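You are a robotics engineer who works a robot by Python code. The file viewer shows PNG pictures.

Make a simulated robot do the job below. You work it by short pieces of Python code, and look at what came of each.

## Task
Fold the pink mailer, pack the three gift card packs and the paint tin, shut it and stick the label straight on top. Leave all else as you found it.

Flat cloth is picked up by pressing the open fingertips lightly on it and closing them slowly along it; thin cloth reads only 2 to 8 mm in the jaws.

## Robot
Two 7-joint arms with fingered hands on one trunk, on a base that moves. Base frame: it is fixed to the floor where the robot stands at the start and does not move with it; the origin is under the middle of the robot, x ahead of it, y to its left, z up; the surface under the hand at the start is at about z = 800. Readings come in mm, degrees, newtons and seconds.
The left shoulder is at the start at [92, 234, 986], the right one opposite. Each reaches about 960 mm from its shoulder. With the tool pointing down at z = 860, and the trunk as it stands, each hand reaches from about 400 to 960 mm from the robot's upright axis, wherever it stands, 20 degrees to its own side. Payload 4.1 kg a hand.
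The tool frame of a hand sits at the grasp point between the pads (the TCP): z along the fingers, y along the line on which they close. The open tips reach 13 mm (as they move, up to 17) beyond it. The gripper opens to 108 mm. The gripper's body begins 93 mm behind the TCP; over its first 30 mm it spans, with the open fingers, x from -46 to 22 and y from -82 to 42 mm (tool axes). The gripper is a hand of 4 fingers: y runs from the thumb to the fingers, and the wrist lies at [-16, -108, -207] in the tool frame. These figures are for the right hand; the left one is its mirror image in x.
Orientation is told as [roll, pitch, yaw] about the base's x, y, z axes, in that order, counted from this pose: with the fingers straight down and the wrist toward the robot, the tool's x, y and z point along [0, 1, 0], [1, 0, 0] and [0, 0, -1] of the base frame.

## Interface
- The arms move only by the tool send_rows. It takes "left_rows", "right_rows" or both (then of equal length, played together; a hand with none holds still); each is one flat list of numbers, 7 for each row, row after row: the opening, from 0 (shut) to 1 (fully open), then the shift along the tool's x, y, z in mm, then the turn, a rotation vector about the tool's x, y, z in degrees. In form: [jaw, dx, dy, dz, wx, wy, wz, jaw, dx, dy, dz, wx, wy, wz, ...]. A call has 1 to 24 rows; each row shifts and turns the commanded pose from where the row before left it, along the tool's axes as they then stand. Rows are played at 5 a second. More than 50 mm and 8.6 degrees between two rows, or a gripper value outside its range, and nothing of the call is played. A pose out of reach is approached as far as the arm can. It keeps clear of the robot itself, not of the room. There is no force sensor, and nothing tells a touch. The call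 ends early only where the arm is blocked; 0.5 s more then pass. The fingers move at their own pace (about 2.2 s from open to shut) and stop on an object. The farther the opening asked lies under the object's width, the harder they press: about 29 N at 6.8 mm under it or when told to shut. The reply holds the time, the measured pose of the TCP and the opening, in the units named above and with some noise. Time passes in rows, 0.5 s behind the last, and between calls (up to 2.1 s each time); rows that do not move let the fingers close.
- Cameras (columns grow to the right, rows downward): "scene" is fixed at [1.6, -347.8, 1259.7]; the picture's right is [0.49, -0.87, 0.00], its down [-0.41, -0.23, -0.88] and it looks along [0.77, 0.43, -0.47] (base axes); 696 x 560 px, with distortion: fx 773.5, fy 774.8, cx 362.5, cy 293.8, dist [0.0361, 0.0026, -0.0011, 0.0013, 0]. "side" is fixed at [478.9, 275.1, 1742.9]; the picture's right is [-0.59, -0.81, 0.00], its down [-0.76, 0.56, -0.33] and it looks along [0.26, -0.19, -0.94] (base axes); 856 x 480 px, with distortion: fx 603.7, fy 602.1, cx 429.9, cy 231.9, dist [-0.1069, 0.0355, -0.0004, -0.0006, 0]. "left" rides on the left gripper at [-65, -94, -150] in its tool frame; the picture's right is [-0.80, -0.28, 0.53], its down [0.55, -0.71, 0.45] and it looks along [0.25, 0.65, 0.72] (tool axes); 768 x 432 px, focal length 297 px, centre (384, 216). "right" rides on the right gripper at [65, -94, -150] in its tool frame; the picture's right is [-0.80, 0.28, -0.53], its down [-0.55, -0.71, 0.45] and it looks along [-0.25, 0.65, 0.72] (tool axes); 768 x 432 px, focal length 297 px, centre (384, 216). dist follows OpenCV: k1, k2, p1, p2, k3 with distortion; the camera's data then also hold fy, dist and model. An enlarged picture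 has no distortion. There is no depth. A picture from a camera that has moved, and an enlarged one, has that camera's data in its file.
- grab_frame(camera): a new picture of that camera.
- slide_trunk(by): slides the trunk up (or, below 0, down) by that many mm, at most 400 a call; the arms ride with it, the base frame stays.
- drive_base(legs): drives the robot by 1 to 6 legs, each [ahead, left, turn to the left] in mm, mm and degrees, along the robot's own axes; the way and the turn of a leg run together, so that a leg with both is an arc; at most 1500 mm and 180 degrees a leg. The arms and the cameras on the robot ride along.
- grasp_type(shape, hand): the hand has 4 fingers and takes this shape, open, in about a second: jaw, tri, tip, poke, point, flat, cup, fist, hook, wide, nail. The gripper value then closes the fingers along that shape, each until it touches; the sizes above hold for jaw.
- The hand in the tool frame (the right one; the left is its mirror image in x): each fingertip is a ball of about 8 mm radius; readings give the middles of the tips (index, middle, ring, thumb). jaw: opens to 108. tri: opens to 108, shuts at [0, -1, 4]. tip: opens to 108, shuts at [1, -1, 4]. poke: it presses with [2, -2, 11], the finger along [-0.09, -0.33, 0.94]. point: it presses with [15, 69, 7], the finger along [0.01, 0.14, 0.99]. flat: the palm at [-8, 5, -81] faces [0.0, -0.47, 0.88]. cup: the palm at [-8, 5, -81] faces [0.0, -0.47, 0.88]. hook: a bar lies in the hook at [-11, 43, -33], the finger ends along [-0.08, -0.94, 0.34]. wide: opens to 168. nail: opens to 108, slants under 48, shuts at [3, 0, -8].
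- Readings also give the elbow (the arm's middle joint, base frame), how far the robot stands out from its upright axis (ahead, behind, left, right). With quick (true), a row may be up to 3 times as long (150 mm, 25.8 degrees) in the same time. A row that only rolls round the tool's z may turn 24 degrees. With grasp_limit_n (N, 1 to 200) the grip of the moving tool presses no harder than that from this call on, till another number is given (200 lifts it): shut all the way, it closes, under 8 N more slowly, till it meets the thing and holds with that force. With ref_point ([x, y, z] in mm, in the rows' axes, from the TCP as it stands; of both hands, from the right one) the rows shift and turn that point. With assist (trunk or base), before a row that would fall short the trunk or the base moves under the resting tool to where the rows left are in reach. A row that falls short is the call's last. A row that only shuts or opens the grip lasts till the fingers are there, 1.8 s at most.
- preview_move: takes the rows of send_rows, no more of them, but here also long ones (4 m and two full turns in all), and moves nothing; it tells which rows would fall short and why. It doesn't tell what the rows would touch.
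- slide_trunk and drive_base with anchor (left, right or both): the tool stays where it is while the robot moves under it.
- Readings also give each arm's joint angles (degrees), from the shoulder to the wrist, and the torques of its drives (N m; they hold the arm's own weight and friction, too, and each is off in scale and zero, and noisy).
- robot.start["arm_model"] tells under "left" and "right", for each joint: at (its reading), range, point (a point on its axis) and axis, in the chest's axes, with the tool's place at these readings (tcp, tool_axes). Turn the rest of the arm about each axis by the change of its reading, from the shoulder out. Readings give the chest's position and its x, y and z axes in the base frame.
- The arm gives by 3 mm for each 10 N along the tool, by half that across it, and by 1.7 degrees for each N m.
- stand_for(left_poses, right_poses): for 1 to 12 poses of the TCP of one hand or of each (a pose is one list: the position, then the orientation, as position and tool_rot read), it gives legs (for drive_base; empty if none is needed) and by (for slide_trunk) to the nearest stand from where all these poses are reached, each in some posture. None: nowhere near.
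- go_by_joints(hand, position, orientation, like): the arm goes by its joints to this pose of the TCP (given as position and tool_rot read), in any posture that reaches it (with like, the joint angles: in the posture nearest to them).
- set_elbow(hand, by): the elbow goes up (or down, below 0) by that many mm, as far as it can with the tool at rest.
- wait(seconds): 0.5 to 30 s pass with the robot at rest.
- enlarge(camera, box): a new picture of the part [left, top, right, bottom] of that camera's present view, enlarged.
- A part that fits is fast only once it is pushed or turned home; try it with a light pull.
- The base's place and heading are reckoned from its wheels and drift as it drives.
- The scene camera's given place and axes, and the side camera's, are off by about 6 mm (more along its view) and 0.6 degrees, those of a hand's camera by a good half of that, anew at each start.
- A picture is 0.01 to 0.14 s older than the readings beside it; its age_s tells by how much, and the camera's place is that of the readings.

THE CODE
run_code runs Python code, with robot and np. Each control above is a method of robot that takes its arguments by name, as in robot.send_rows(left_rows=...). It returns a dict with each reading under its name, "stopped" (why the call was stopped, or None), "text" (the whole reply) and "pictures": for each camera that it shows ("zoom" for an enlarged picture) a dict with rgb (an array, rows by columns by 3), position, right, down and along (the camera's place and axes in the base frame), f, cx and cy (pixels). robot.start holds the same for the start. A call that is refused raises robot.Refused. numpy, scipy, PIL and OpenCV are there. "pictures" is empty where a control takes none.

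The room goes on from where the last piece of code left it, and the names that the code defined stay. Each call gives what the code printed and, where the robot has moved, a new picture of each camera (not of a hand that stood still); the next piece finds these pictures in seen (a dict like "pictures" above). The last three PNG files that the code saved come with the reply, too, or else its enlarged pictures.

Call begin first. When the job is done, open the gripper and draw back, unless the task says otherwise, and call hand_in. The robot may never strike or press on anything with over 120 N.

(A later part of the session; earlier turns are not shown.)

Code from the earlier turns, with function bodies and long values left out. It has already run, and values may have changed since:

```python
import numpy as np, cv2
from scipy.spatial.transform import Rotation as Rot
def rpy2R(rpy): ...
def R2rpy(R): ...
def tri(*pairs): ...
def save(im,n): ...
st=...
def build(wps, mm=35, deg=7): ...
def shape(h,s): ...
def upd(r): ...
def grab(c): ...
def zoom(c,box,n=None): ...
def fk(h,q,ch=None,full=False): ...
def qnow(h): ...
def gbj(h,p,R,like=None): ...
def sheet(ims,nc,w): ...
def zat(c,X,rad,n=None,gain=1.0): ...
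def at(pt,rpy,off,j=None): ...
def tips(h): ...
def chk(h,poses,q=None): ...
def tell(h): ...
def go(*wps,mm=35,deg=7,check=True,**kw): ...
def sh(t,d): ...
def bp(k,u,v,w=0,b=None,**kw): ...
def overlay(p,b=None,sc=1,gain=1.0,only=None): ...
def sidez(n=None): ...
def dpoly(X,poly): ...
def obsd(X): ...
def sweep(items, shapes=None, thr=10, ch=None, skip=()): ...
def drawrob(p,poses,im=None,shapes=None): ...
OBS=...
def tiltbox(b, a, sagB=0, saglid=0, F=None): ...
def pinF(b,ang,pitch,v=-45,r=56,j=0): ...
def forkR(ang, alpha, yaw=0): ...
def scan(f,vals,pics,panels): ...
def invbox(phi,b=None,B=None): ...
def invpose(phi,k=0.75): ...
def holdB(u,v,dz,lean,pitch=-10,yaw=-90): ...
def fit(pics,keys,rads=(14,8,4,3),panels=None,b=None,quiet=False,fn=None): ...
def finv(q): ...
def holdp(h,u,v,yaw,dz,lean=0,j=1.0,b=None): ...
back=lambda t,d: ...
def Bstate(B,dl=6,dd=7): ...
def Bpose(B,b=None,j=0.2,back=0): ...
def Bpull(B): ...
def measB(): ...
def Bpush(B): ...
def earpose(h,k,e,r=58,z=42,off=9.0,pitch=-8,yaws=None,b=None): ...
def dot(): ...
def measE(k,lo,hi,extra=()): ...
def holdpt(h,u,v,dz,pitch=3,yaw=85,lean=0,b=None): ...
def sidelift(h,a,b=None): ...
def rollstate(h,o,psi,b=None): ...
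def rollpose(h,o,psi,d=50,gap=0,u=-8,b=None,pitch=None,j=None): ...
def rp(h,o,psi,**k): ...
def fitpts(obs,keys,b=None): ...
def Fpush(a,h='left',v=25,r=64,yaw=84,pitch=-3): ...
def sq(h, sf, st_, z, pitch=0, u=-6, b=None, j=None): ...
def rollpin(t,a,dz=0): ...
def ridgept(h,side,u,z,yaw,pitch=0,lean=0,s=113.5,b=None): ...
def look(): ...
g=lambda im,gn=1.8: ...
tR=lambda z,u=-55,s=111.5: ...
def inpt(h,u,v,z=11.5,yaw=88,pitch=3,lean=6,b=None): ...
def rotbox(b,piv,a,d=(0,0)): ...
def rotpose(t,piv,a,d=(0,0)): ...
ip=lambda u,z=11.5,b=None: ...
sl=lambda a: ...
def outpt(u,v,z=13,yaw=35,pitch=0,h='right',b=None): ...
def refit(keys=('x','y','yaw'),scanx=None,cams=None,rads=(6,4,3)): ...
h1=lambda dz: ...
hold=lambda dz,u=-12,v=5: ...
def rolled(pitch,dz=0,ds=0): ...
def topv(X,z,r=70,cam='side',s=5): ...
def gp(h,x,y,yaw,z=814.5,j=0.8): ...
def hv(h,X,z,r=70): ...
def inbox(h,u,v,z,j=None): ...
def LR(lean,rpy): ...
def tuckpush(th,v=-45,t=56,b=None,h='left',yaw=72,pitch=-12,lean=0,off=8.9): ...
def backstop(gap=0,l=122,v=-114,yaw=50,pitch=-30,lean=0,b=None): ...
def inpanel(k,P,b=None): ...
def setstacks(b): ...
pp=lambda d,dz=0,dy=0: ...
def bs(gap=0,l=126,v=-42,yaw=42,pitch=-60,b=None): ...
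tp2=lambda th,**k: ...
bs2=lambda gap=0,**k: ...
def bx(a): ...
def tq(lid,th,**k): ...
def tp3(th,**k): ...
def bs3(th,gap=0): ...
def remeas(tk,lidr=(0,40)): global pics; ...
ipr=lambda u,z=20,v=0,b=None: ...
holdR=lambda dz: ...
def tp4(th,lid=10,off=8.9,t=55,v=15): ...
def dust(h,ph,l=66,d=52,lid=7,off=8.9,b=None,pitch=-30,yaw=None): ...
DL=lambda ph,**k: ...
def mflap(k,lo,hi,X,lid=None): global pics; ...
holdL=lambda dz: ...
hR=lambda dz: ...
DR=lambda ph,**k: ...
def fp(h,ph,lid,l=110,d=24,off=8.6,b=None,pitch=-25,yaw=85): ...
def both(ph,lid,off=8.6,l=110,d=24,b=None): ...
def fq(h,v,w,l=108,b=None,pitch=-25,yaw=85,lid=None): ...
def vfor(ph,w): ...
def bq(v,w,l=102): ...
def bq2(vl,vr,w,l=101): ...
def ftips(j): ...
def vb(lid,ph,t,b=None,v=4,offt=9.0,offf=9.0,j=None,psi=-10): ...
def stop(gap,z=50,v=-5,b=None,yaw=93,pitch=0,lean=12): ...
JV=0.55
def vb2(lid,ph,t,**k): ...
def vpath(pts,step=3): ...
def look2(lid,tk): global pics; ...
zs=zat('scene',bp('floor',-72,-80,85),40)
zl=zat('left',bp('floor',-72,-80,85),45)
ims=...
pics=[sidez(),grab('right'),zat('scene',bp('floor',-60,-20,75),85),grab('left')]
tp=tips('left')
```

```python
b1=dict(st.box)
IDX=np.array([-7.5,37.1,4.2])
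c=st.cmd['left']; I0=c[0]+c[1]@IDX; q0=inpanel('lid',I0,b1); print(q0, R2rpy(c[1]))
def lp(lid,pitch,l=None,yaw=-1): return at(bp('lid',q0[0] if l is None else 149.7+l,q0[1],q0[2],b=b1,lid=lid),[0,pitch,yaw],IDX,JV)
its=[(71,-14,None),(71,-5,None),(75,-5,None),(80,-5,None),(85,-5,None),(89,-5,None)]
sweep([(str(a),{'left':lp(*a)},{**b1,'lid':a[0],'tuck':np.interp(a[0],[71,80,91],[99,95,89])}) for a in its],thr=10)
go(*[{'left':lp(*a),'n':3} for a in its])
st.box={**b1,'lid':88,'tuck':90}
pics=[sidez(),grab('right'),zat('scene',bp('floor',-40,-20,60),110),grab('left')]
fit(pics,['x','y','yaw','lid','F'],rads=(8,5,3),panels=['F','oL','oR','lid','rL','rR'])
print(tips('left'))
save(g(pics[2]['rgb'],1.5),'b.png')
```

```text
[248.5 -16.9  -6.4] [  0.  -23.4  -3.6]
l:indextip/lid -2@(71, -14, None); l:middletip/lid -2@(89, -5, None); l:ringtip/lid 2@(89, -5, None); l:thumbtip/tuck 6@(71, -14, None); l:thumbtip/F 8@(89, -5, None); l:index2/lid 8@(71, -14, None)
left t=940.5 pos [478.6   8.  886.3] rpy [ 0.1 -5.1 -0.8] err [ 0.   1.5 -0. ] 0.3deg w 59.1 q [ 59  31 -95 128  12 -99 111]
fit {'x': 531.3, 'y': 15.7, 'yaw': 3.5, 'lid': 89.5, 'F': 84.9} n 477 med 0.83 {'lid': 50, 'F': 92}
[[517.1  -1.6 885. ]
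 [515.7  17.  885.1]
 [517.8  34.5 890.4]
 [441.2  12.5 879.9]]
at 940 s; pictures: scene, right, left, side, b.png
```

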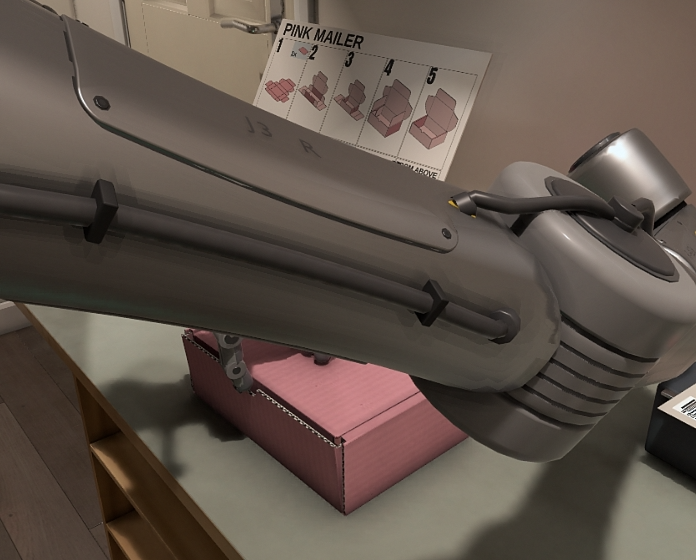

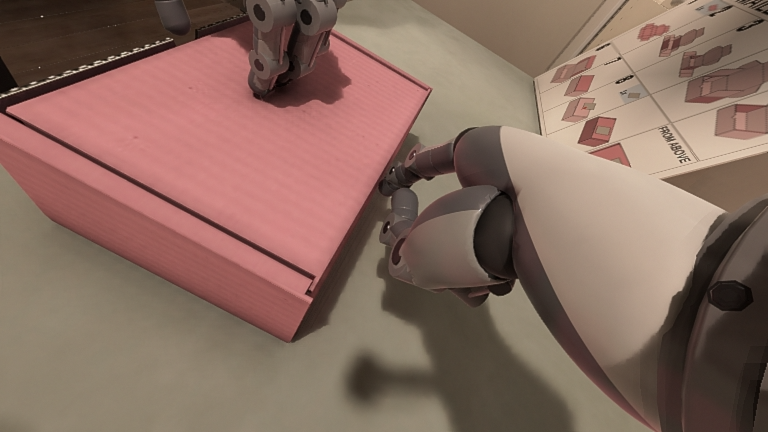

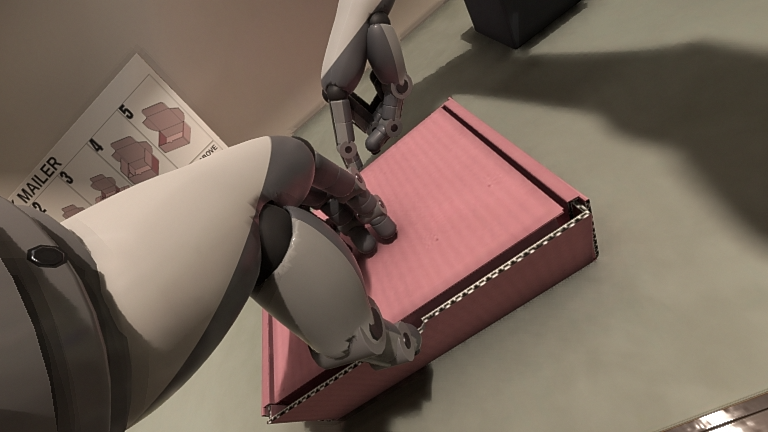

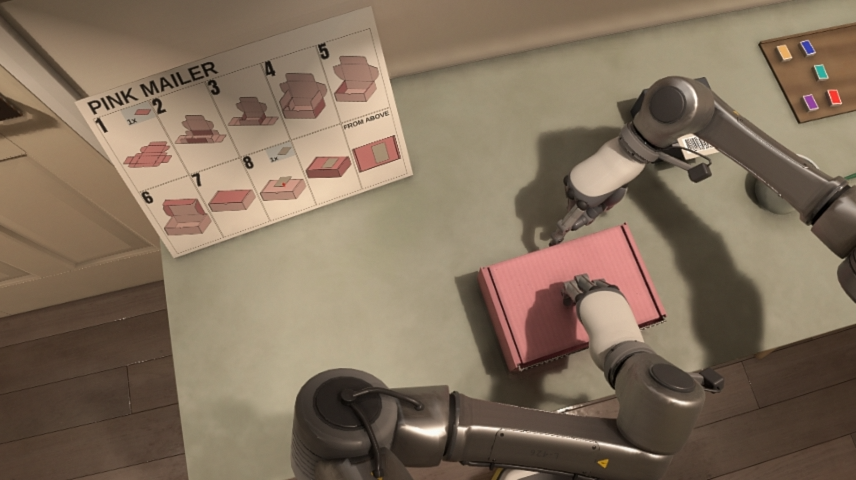

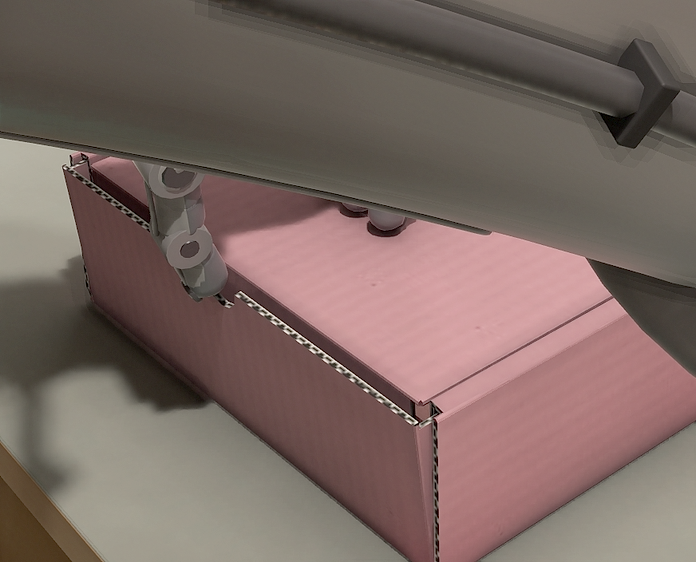

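```python
c=st.cmd['left']
go({'left':sh(c,[0,0,-2.5]),'right':sh(st.cmd['right'],[6,0.5,0]),'n':3},{'left':sh(c,[0,0,-5.0]),'n':3})
upd(robot.wait(seconds=3))
print(tips('left'))
z1=zat('scene',bp('floor',-70,-90,70),45); r1=grab('right')
go({'left':sh(c,[0,0,6]),'mm':3},{'left':sh(c,[0,0,40]),'mm':12})
upd(robot.wait(seconds=3))
z2=zat('scene',bp('floor',-70,-90,70),45); r2=grab('right')
save(sheet([g(z1['rgb'],1.4),g(z2['rgb'],1.4),r1['rgb'],r2['rgb']],2,760),'a.png')
st.box={**st.box,'lid':91,'tuck':88}
pics=[sidez(),r2,zat('scene',bp('floor',-40,-20,60),110),grab('left')]
fit(pics,['x','y','yaw','lid','F','B'],rads=(6,4,3),panels=['F','oL','oR','lid','rL','rR','B']); dot()
```

```text
left t=942.1 pos [479.2   7.  882.3] rpy [ 0.2 -5.4 -0.7] err [0.6 0.4 1. ] 0.5deg w 59.1 q [ 58  31 -96 127  12 -99 111]
right t=942.1 pos [646.2 -49.6 845.6] rpy [11.9 -1.6 97.2] err [ 1.7 -3.4 -1.1] 0.1deg w 103.8 q [ 58  22 -53  38 -78  79  99]
[[516.1  -1.1 881.9]
 [516.8  16.8 882.2]
 [517.8  33.9 887. ]
 [441.4  11.5 876.1]]
left t=946.9 pos [479.9   7.  924.7] rpy [ 0.1 -4.9 -0.7] err [ 1.3  0.4 -1.6] 0.3deg w 60.0 q [  61   32  -92  132   17 -102  110]
fit {'x': 531.7, 'y': 17.2, 'yaw': 3.4, 'lid': 88.8, 'F': 84.5, 'B': 89.2} n 519 med 0.68 {'lid': 52, 'F': 119, 'B': 45}
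at 950 s; pictures: scene, right, left, side, a.png
```

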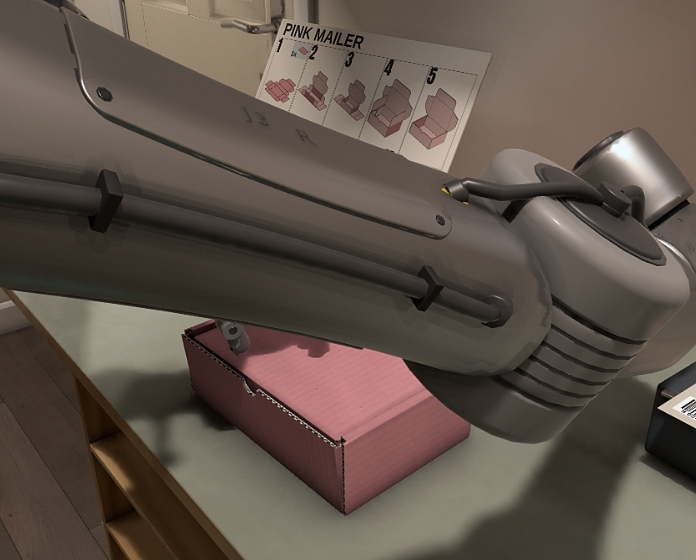

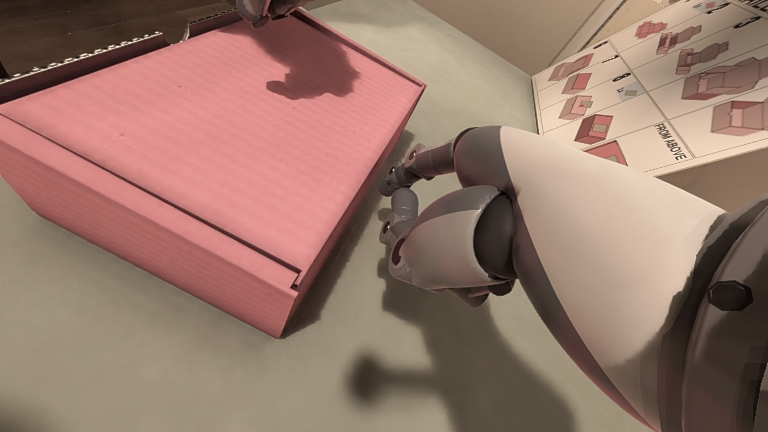

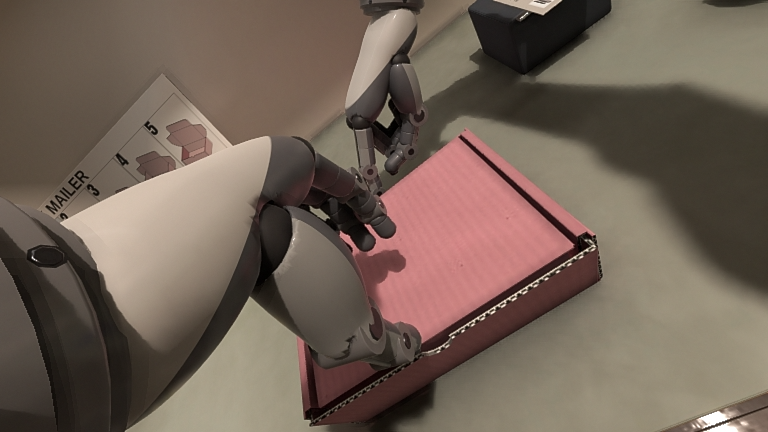

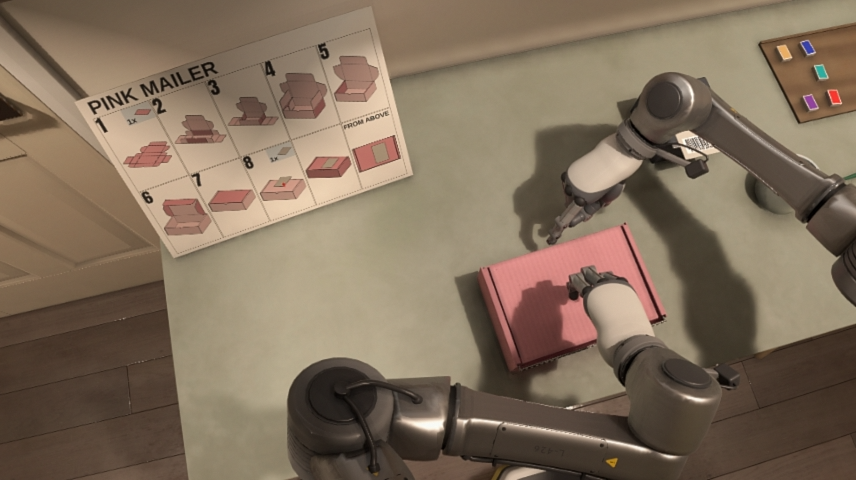

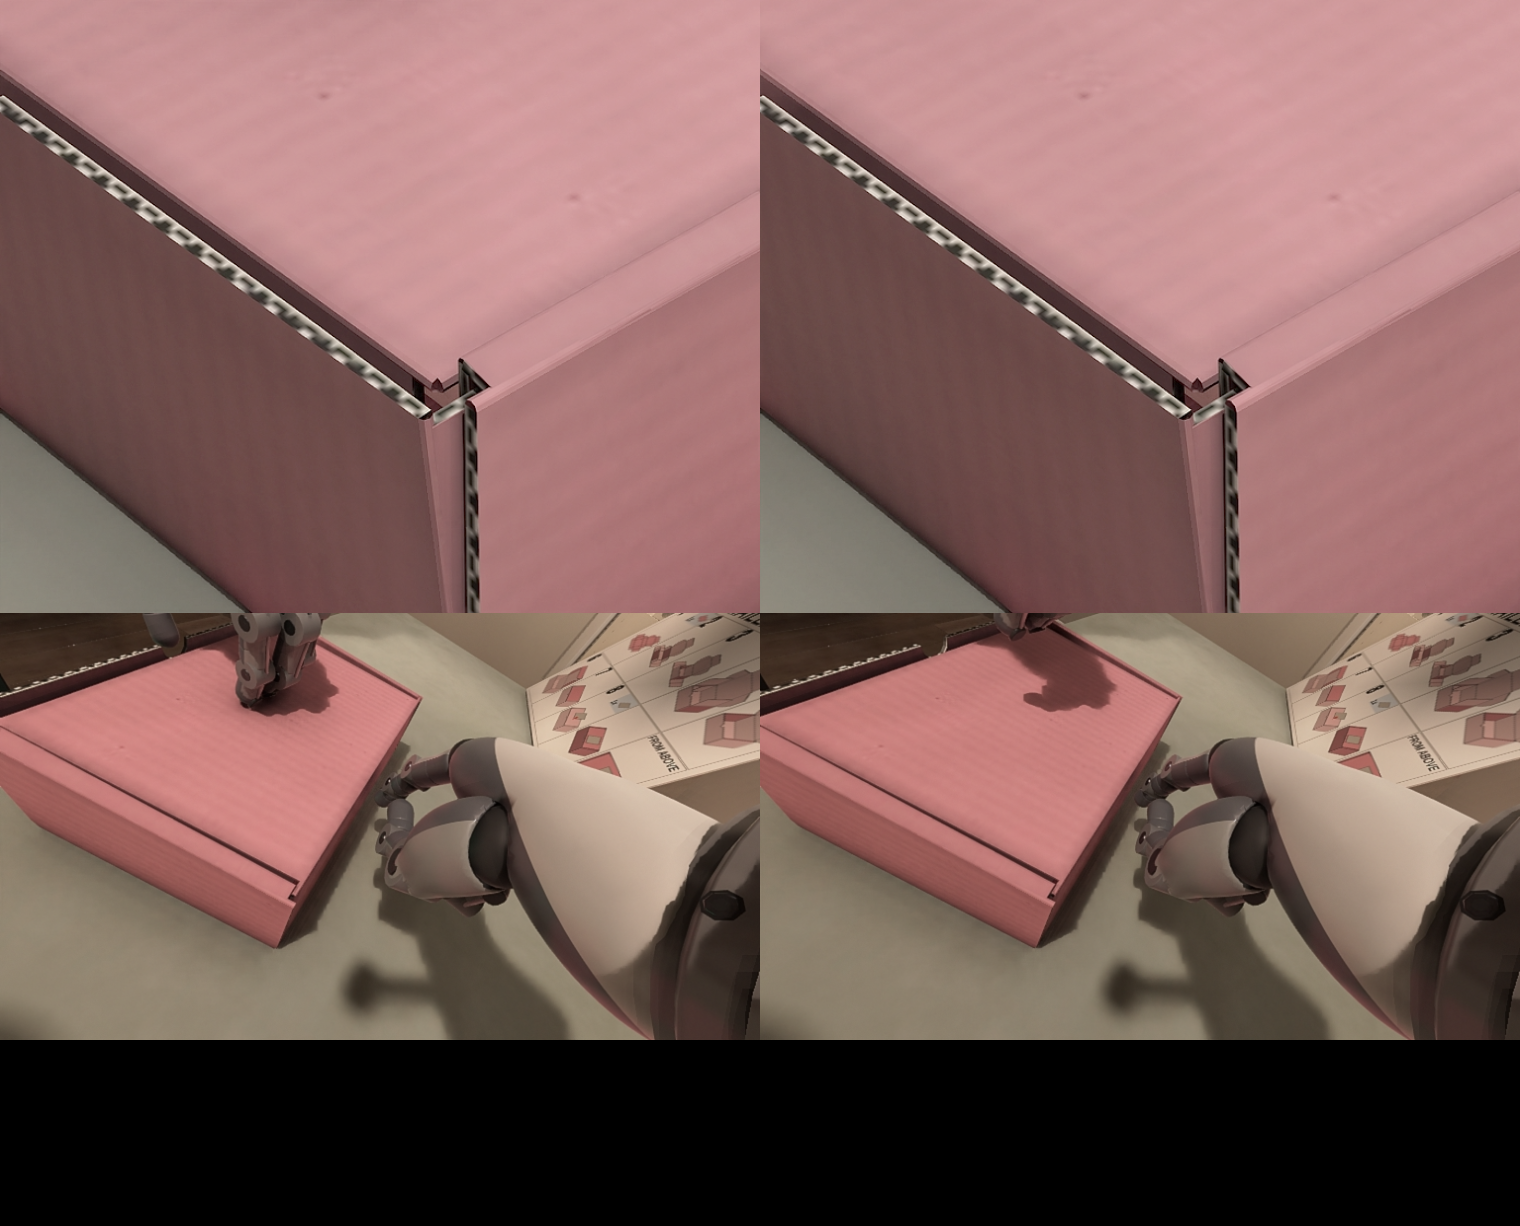

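```python
bc={**st.box,'B':89.2,'lid':91.5,'tuck':87,'dL':91,'dR':91}; st.box=dict(bc)
c=st.cmd['right']
r1=(c[0]+[14,-20,60],c[1]); r2=(np.array([600,-150,1010.]),rpy2R([0,-10,60])); r3=(np.array([600,-265,985.]),rpy2R([0,-25,10]))
l1=(np.array([480,60,985.]),rpy2R([0,-8,-20])); l2=(np.array([520,250,990.]),rpy2R([0,-15,-60]))
seq=build([{'right':r1,'left':l1},{'right':r2,'left':l2},{'right':r3}],mm=20)
sweep([(i,{'left':a,'right':b},bc) for i,(a,b) in enumerate(zip(seq['left'],seq['right']))],thr=25)
go({'right':r1,'left':l1},{'right':r2,'left':l2},{'right':r3})
z1=zat('side',[750,-270,876],75); z2=zat('right',[730,-270,876],70); z3=zat('scene',[730,-270,860],70); z4=zoom('side',[250,100,420,215])
save(sheet([g(z['rgb'],1.4) for z in (z1,z2,z3,z4)],2,800),'a.png')
```

```text
r:indextip/B 7@0; r:indextip/lid 8@0; r:index2/lid 10@0; r:index2/B 10@0; r:thumbtip/lid 24@0; r:thumbtip/B 24@0
left t=954.4 pos [521.  250.4 990.1] rpy [  0.1 -14.9 -59.8] err [1.  0.4 0.1] 0.3deg w 60.0 q [  79   88 -115  126   25    4   48]
right t=954.4 pos [ 601.5 -266.3  984.3] rpy [  0.1 -25.   10.2] err [ 1.5 -1.3 -0.7] 0.3deg w 103.8 q [   9   20   15  120 -148   70  172]
at 954 s; pictures: scene, right, left, side, a.png
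```

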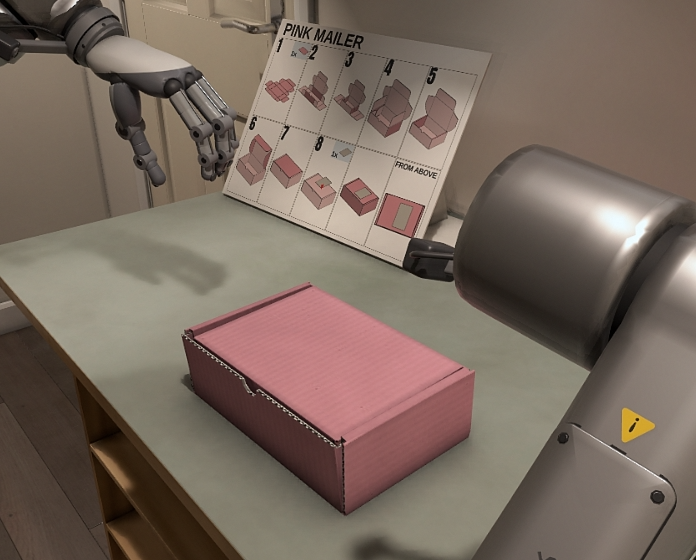

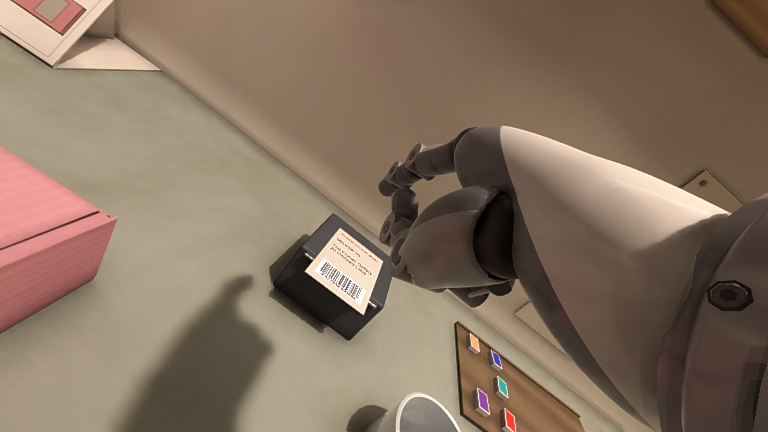

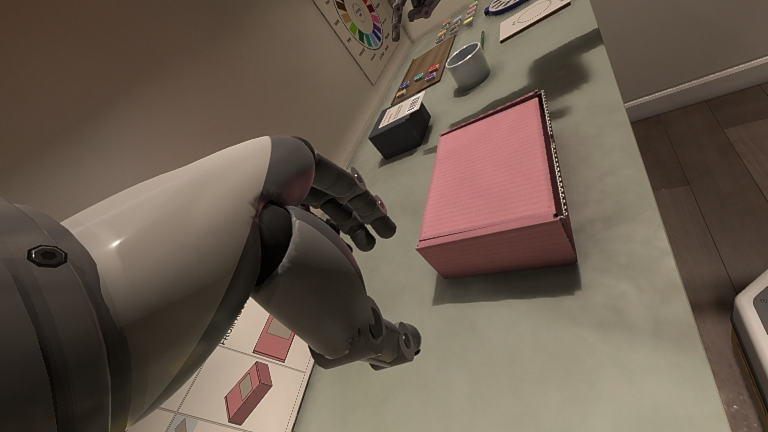

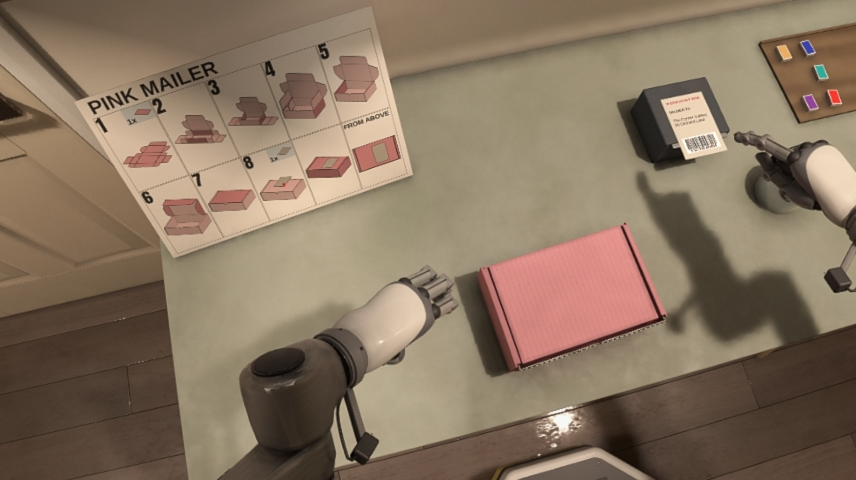

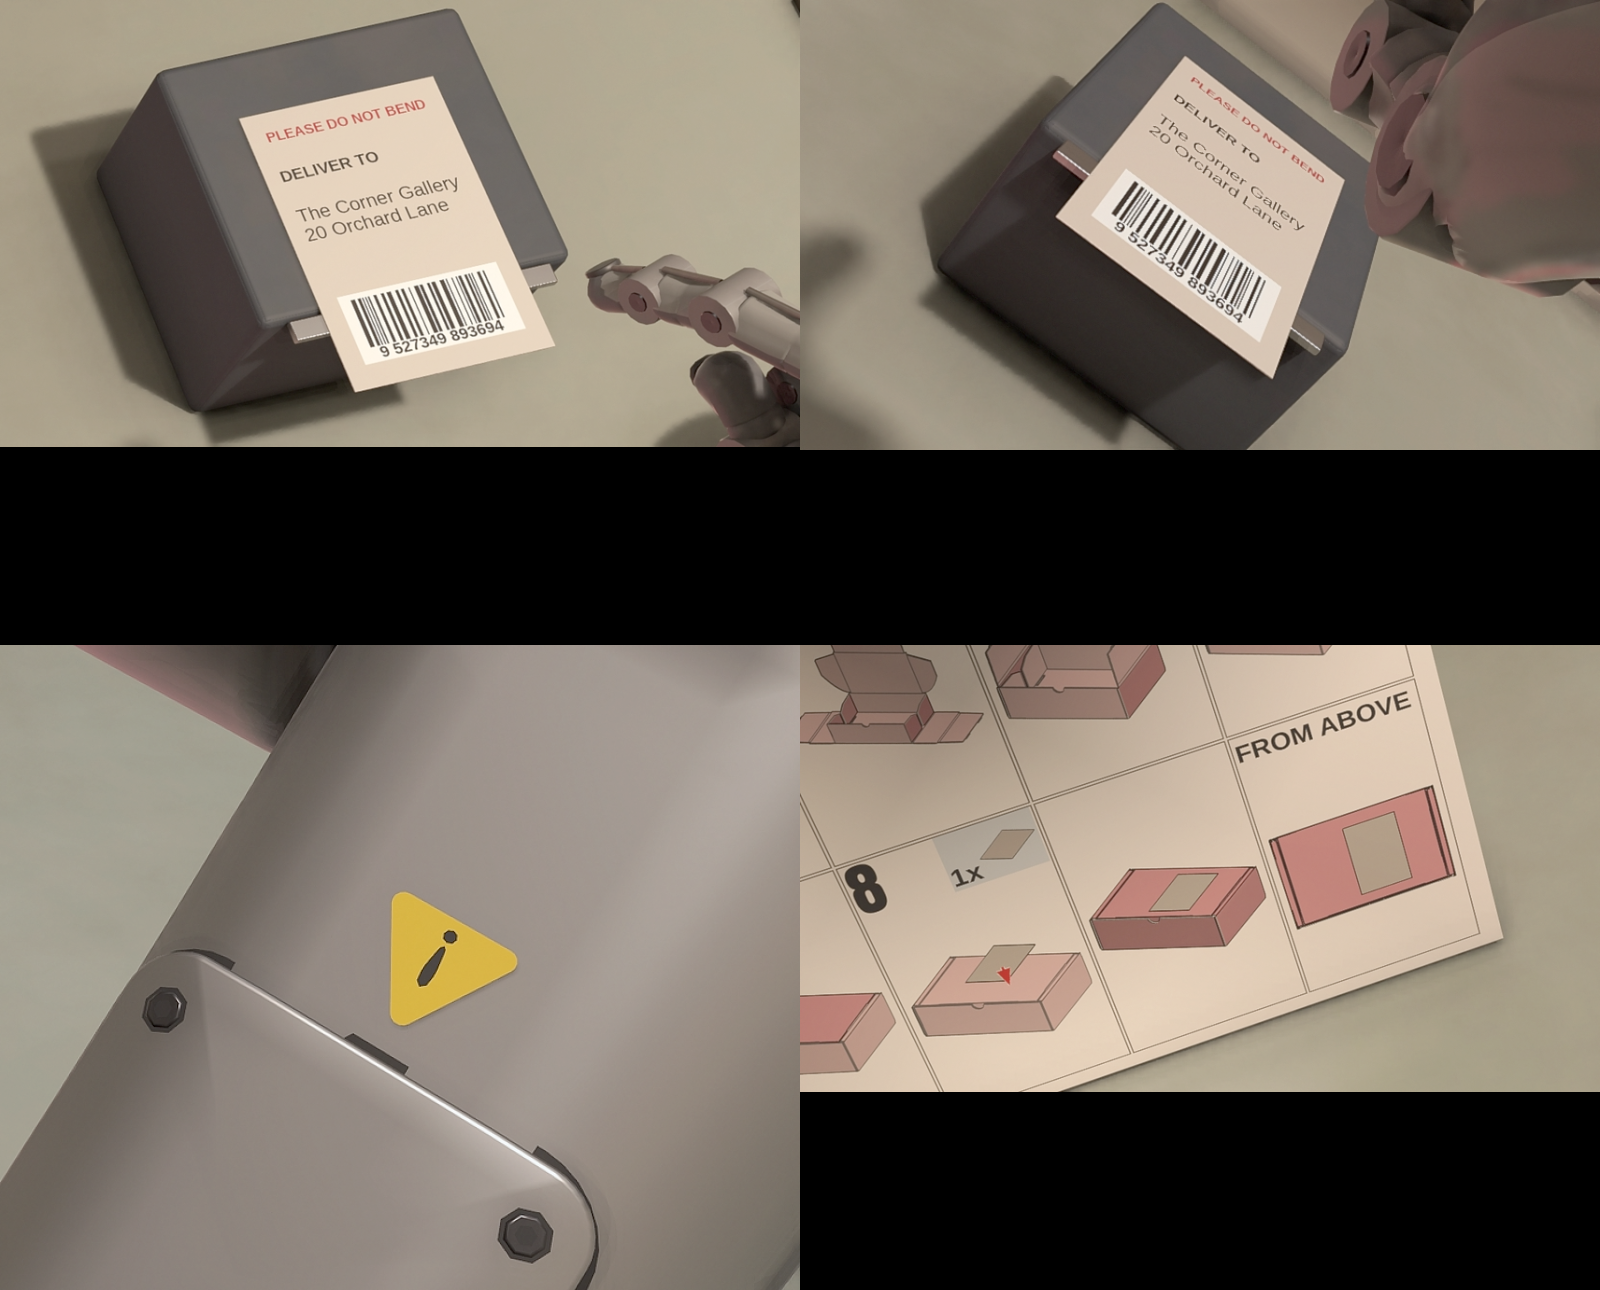

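```python
def sc(z,uv,ox=0,oy=0): k=z['rgb'].shape[1]/800; return ((uv[0]-ox+.5)*k-.5,(uv[1]-oy+.5)*k-.5)
A={'NL':((355,391),(1056,216)),'NR':((555,345),(1274,378)),'FL':((240,119),(1186,57)),'FR':((433,77),(1344,180)),'barL':((296,338),(1054,154)),'barR':((557,281),(1322,349)),'barLb':((290,321),(1068,141))}
LB={}
for k,(a,b) in A.items():
    X,e=tri((z1,sc(z1,a)),(z2,sc(z2,b,800))); LB[k]=X; print(k,X,np.round(e,1))
H=cv2.getPerspectiveTransform(np.float32([(1270,840),(1433,787),(1455,875),(1298,928)]),np.float32([(78,119.5),(78,-119.5),(-78,-119.5),(-78,119.5)]))
print(cv2.perspectiveTransform(np.float32([[(1343,829),(1394,812),(1412,877),(1361,895)]]),H))
zl=zat('left',[720,-270,860],75)
save(g(zl['rgb'],1.8),'a.png')
print(st.last['chest position'])
```

```text
NL [ 693.8 -232.6  875.7] [0.2 0.2]
NR [ 693.5 -308.9  875.9] [0.6 0.6]
FL [ 807.2 -233.7  876.1] [0.6 0.6]
FR [ 806.2 -308.9  876.5] [0.5 0.5]
barL [ 719.1 -221.1  873.1] [0.2 0.2]
barR [ 717.2 -320.3  875.7] [0.9 0.9]
barLb [ 725.8 -221.4  874.4] [0.3 0.3]
[[[ 58.   18.6]
  [ 58.5 -56.9]
  [-57.  -57.8]
  [-58.5  20.1]]]
[24.8, 170.8, 1267.5]
at 954 s; pictures: a.png
```

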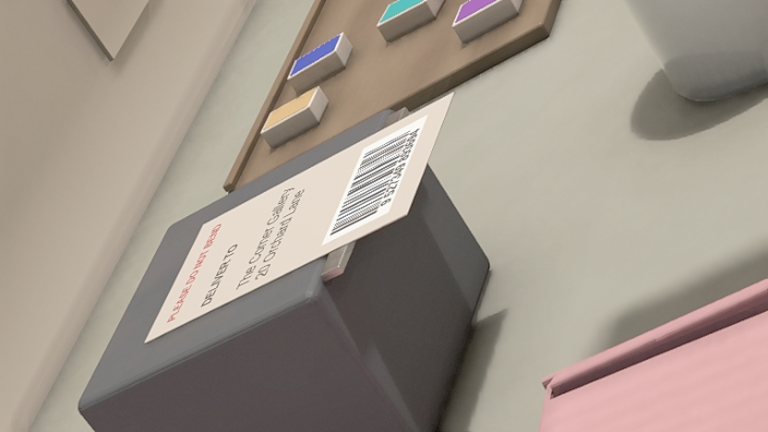

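```python
def PU(al,yaw=0,roll=0):
    R=np.array([[0,-1,0],[0,0,-1],[1,0,0]],float).T
    return Rot.from_euler('xyz',[roll,al,yaw],degrees=True).as_matrix()@R
GP=np.array([-3.,-0.4,3.5])   # pinch point on the label's centre line, tool frame
def pickp(dx=0,j=0.3,dz=0): return at([693.6+10+dx,-270.8,876+dz],PU(0,-0.3),GP,j)
def placep(al,dz=0,j=0,u=57,v=-19):
    R=PU(al,bc['yaw']); far=bp('floor',u,v,b=bc); far[2]=875.5+dz
    return at(far,R,GP+[0,0,104],j)
OBS['bar']=([722,-270.8,872],[4,50,3]); OBS['printer']=([779,-270,837],[54,60,37.5])
c=st.cmd['right']; ax=np.array([0,0.6075,0.7943]); w0=c[0]+c[1]@np.array([-16,-108,-207])
q=qnow('right'); ws=[]
for a in (-40,-80,-120,-160):
    R=c[1]@Rot.from_rotvec(ax*np.radians(a)).as_matrix(); ws.append((w0+[0,0,0]-R@np.array([-16,-108,-207]),R))
q=chk('right',ws+[pickp(-70,dz=50),pickp(-30),pickp(0),pickp(-60,dz=70),placep(20,60),placep(20)])
sweep([('pick',{'right':pickp(0)},bc),('pickshut',{'right':pickp(0,0)},bc)],shapes={'right':'jaw'},thr=25)
for al in (14,17,20,24): print(al,end=' '); sweep([('place',{'right':placep(al)},bc)],shapes={'right':'jaw'},thr=15)
```

```text
right [ 604.7 -294.1  984.2] [-36.1 -14.9  41.9] q [  10   35    4  120 -147   64  149] e 0.0 0.0 elbow [ 161.8 -450.9  964.9] wrist [ 420.2 -313.3 1127. ]
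right [ 617.  -315.4 1000.3] [-62.1   9.2  62.4] q [  13   49   -7  120 -148   57  126] e 0.0 0.0 elbow [ 173.3 -517.  1029.6] wrist [ 420.3 -313.2 1127.2]
right [ 631.2 -319.  1025.9] [-82.7  39.3  72.7] q [  19   62  -20  121 -151   52  103] e 0.0 0.0 elbow [ 193.6 -558.3 1102.2] wrist [ 420.3 -313.  1127.3]
right [ 640.6 -303.2 1048.9] [-114.5   70.5   64.7] q [  28   70  -34  122 -155   49   78] e 0.0 0.0 elbow [ 216.  -575.9 1166. ] wrist [ 420.2 -312.8 1127.3]
code194:14: UserWarning: Gimbal lock detected. Setting third angle to zero since it is not possible to uniquely determine all angles.
  q=chk('right',ws+[pickp(-70,dz=50),pickp(-30),pickp(0),pickp(-60,dz=70),placep(20,60),placep(20)])
right [ 630.1 -273.8  925.6] [-179.7   90.     0. ] q [   8   43  -13  115 -160   65   35] e 48.1 4.1 elbow [ 147.7 -488.5  991.2] wrist [ 418.  -294.7 1037.9]
right [ 670.1 -273.8  875.6] [-179.7   90.     0. ] q [   7   34  -10  102 -160   55   23] e 37.8 3.9 elbow [ 148.6 -443.4  956.1] wrist [ 452.5 -302.5  980.1]
right [ 700.1 -273.8  875.6] [-179.7   90.     0. ] q [  14   36  -14   97 -160   54   27] e 49.9 4.0 elbow [ 191.9 -448.9  973.9] wrist [ 489.4 -293.7  987.2]
right [ 640.1 -273.8  945.6] [-179.7   90.     0. ] q [  24   55  -33  116 -160   64   55] e 3.7 1.5 elbow [ 228.5 -525.6 1072.7] wrist [ 436.7 -262.3 1061.2]
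right [488.9  -7.4 971.9] [   0.    70.  -176.6] q [  52   25  -58  125 -151  110   80] e 0.0 0.0 elbow [ 393.5 -320.7 1068.2] wrist [ 330.8   -0.5 1144.4]
right [488.9  -7.4 911.9] [   0.    70.  -176.6] q [  47   25  -64  121 -158  103   80] e 0.0 0.0 elbow [ 372.2 -331.1 1043.7] wrist [ 330.8   -0.5 1084.4]
r:IK -4@pick; r:thumbtip/label -0@pickshut; r:indextip/label -0@pickshut; r:middletip/label -0@pickshut; r:ringtip/label -0@pickshut; r:index2/label 4@pickshut; r:middletip/bar 6@pickshut; r:indextip/bar 7@pickshut; r:thumb2/label 8@pickshut; r:thumbtip/bar 10@pickshut; r:ring2/label 10@pickshut; r:ringtip/bar 10@pickshut; r:middle2/label 11@pickshut; r:middletip/printer 13@pick; r:indextip/printer 13@pick; r:thumbtip/printer 16@pickshut; r:ringtip/printer 17@pick; r:index2/bar 20@pickshut; r:middle1/table 23@pick; r:middle2/table 23@pick; r:middle2/bar 24@pickshut
14 r:middle2/F -5@place; r:middle1/F -5@place; r:ring2/F -2@place; r:ring1/F -2@place; r:middle2/tuck -1@place; r:middle2/lid -1@place; r:ring2/tuck 2@place; r:ring2/lid 2@place; r:middletip/lid 2@place; r:ringtip/lid 4@place; r:middletip/tuck 5@place; r:index2/F 5@place; r:middle1/tuck 5@place; r:middle1/lid 5@place; r:index1/F 5@place; r:ringtip/tuck 6@place; r:index2/lid 7@place; r:index2/tuck 7@place; r:ring1/tuck 8@place; r:ring1/lid 8@place; r:indextip/lid 8@place; r:indextip/tuck 12@place; r:index1/tuck 12@place; r:index1/lid 12@place; r:middletip/F 13@place; r:ringtip/F 13@place
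17 r:middle2/F 2@place; r:middle1/F 2@place; r:ring1/F 5@place; r:ring2/F 5@place; r:middle2/tuck 5@place; r:middle2/lid 5@place; r:ring2/tuck 8@place; r:ring2/lid 8@place; r:middletip/lid 8@place; r:middle1/tuck 9@place; r:middle1/lid 9@place; r:middletip/tuck 10@place; r:ringtip/lid 11@place; r:ring1/tuck 12@place; r:ring1/lid 12@place; r:ringtip/tuck 12@place; r:index2/F 13@place; r:index1/F 13@place; r:index2/lid 14@place; r:index2/tuck 14@place; r:indextip/lid 14@place
20 r:middle1/F 9@place; r:middle2/F 9@place; r:ring2/F 12@place; r:ring1/F 12@place; r:middle2/lid 12@place; r:middle2/tuck 12@place; r:middle1/tuck 14@place; r:middle1/lid 14@place; r:middletip/lid 14@place; r:ring2/tuck 15@place; r:ring2/lid 15@place
24 all clear
at 954 s; pictures: none, as the robot has not moved
```

```python
import warnings; warnings.filterwarnings('ignore')
hi=pickp(-80,dz=170)
q=chk('right',[hi,pickp(-70,dz=50),pickp(-30),pickp(0),pickp(-60,dz=70),placep(20,60),placep(20)],q=np.array([25,50,-30,115,15,-65,-130.]))
for seed in ([25,50,-30,115,15,-65,-130.],[40,70,-50,115,15,-65,-110.]):
    qh=chk('right',[hi],q=np.array(seed))
c=st.cmd['right']; u1=(np.array([600,-280,1090.]),c[1]); qu=chk('right',[u1])
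for t in np.linspace(0,1,7):
    P,R,pts,_=fk('right',qu+(qh-qu)*t,full=True); print(round(t,2),P,pts[5])
```

```text
right [ 620.1 -273.8 1045.6] [-179.7   90.     0. ] q [  19   46  -35  133    7  -81 -122] e 0.0 0.0 elbow [ 209.6 -490.5 1018. ] wrist [ 413.2 -256.4 1153.8]
right [ 630.1 -273.8  925.6] [-179.7   90.     0. ] q [  11   41  -39  118   -5  -64 -121] e 0.0 0.0 elbow [ 165.  -466.2  977.3] wrist [ 423.2 -256.4 1033.8]
right [ 670.1 -273.8  875.6] [-179.7   90.     0. ] q [  14   37  -40  105   -7  -56 -121] e 0.0 0.0 elbow [ 182.8 -443.   966.2] wrist [ 463.2 -256.4  983.9]
right [ 700.1 -273.8  875.6] [-179.7   90.     0. ] q [  17   36  -40  100   -5  -54 -121] e 0.0 0.0 elbow [ 207.  -434.7  970.4] wrist [ 493.2 -256.4  983.8]
right [ 640.1 -273.8  945.6] [-179.7   90.     0. ] q [  14   42  -39  119   -2  -67 -122] e 0.0 0.0 elbow [ 180.2 -469.2  985.1] wrist [ 433.2 -256.4 1053.8]
right [488.9  -7.4 971.9] [   0.    70.  -176.6] q [   8  -12  -47  123  -28 -111 -150] e 0.0 0.0 elbow [ 135.2 -129.8  904.9] wrist [ 330.8   -0.6 1144.4]
right [488.9  -7.4 911.9] [   0.    70.  -176.6] q [   3   -8  -48  119  -26 -100 -146] e 0.0 0.0 elbow [ 104.4 -158.   893.7] wrist [ 330.8   -0.6 1084.4]
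right [ 620.1 -273.8 1045.6] [-179.7   90.     0. ] q [  19   46  -35  133    7  -81 -122] e 0.0 0.0 elbow [ 209.6 -490.5 1018. ] wrist [ 413.2 -256.4 1153.8]
right [ 620.1 -273.8 1045.6] [-179.7   90.     0. ] q [  31   63  -55  134    8  -75 -101] e 0.0 0.0 elbow [ 242.2 -547.2 1123. ] wrist [ 413.2 -256.5 1153.8]
right [ 600. -280. 1090.] [ -0. -25.  10.] q [  23   15   27  125 -148   92  168] e 0.0 0.0 elbow [ 249.6 -336.7  943.9] wrist [ 420.1 -328.3 1231.8]
0.0 [ 600. -280. 1090.] [ 420.1 -328.3 1231.8]
0.17 [ 594.1 -164.6 1208.9] [ 400.7 -288.8 1253.5]
0.33 [ 530.5  -90.  1315.2] [ 385.8 -265.8 1260.9]
0.5 [ 507.   -98.1 1381.8] [ 383.1 -253.6 1258.2]
0.67 [ 567.3 -144.4 1360.4] [ 392.6 -246.5 1242.6]
0.83 [ 634.7 -197.1 1231.7] [ 406.8 -245.1 1208.3]
1.0 [ 620.1 -273.8 1045.6] [ 413.2 -256.5 1153.8]
at 954 s; pictures: none, as the robot has not moved
```

```python
go({'right':(np.array([600,-280,1040.]),st.cmd['right'][1])})
shape('right','jaw')
hi=pickp(-80,dz=150); qh=chk('right',[hi],q=np.array([31,63,-55,134,8,-75,-101.]))
try:
    gbj('right',hi[0],hi[1],like=qh)
except robot.Refused as e: print('refused',e)
```

```text
right t=955.9 pos [ 604.9 -282.3 1038.7] rpy [  0.1 -24.9   9.7] err [ 4.9 -2.3 -1.3] 0.3deg w 103.8 q [  17   14   25  123 -148   84  165]
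right jaw [[8.8, 59.3, 4.1], [-10.0, 56.8, 4.3], [-27.7, 49.2, 1.7], [-7.3, -56.7, 2.6]]
right [ 620.1 -273.8 1025.6] [-179.7   90.     0. ] q [  30   62  -56  132    5  -73 -100] e 0.0 0.0 elbow [ 237.  -544.6 1112. ] wrist [ 413.2 -256.5 1133.8]
right t=961.6 pos [ 620.3 -273.9 1024.8] rpy [-180.   90.    0.] err [ 0.2 -0.2 -0.8] 0.3deg w 105.6 q [ 30  63 -57 132   5 -73 -99]
at 962 s; pictures: scene, right, side
```

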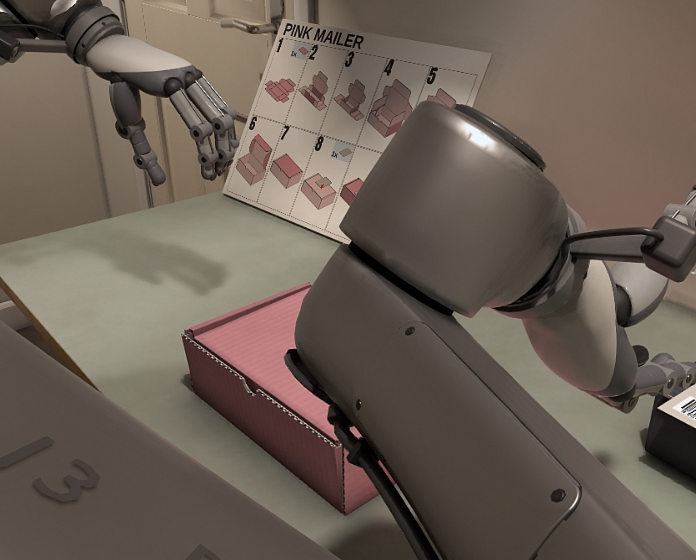

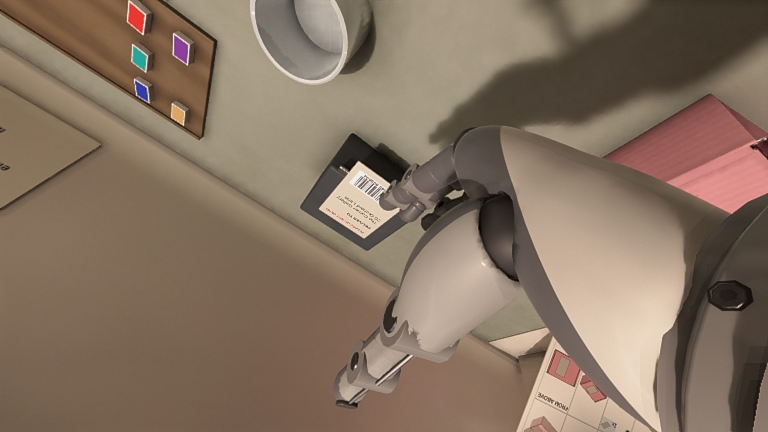

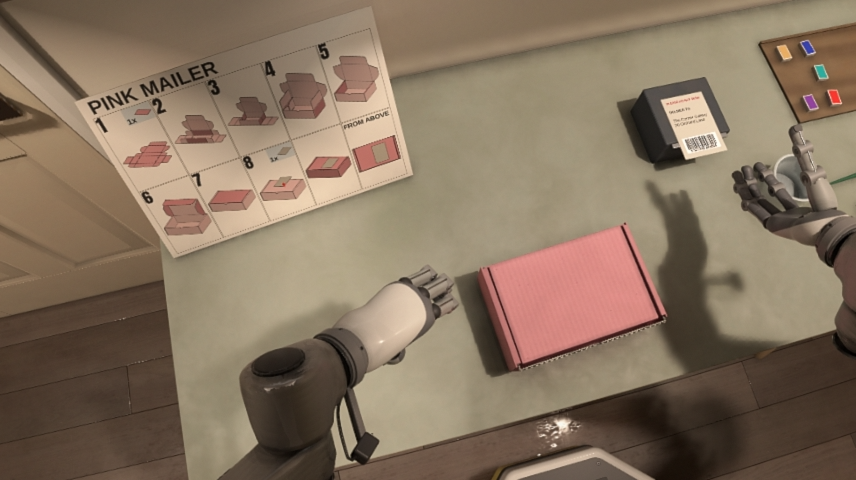

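```python
lv=(np.array([640,110,960.]),rpy2R([0,-18,-62]))
wps=[{'right':pickp(-60,0.28,dz=70),'left':lv},{'right':pickp(-35,0.28),'mm':15}]
seq=build(wps,mm=20)
sweep([(i,{'left':a,'right':b},bc) for i,(a,b) in enumerate(zip(seq['left'],seq['right']))],thr=30)
go(*wps,mm=20,grasp_limit_n=12)
tell('right')
z1=zat('side',[700,-270,876],70); z2=zat('right',[690,-270,876],60); z3=zat('left',[690,-270,876],70); z4=zat('scene',[690,-270,876],70)
save(sheet([g(z['rgb'],1.4) for z in (z1,z2,z3,z4)],2,800),'a.png')
```

```text
r:middletip/label 22@13; r:indextip/label 22@13; r:middle1/table 24@14; r:middle2/table 24@14; r:thumbtip/label 25@14; r:ringtip/label 26@13; r:ring2/table 27@14; r:ring1/table 27@14
left t=965.6 pos [639.9 111.5 960. ] rpy [  0.2 -17.8 -62. ] err [-0.1  1.5 -0. ] 0.3deg w 60.0 q [  75   62 -103  107   31   -1   50]
right t=965.6 pos [ 667.  -276.6  875.5] rpy [-71.5  89.7 108.2] err [ 2.  -2.8 -0.1] 0.3deg w 32.7 q [ 25  51 -61 107  -9 -56 -96]
right err [ 2.  -2.8 -0.1] tips tool [[9.0, 21.4, 3.7], [-8.8, 21.7, 3.6], [-27.1, 22.7, 0.2], [-0.4, -24.5, 3.0]] 
    W [[670.7, -285.5, 854.0], [670.7, -267.7, 853.8], [667.3, -249.4, 852.9], [670.1, -276.3, 900.0]]
at 966 s; pictures: scene, right, left, side, a.png
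```

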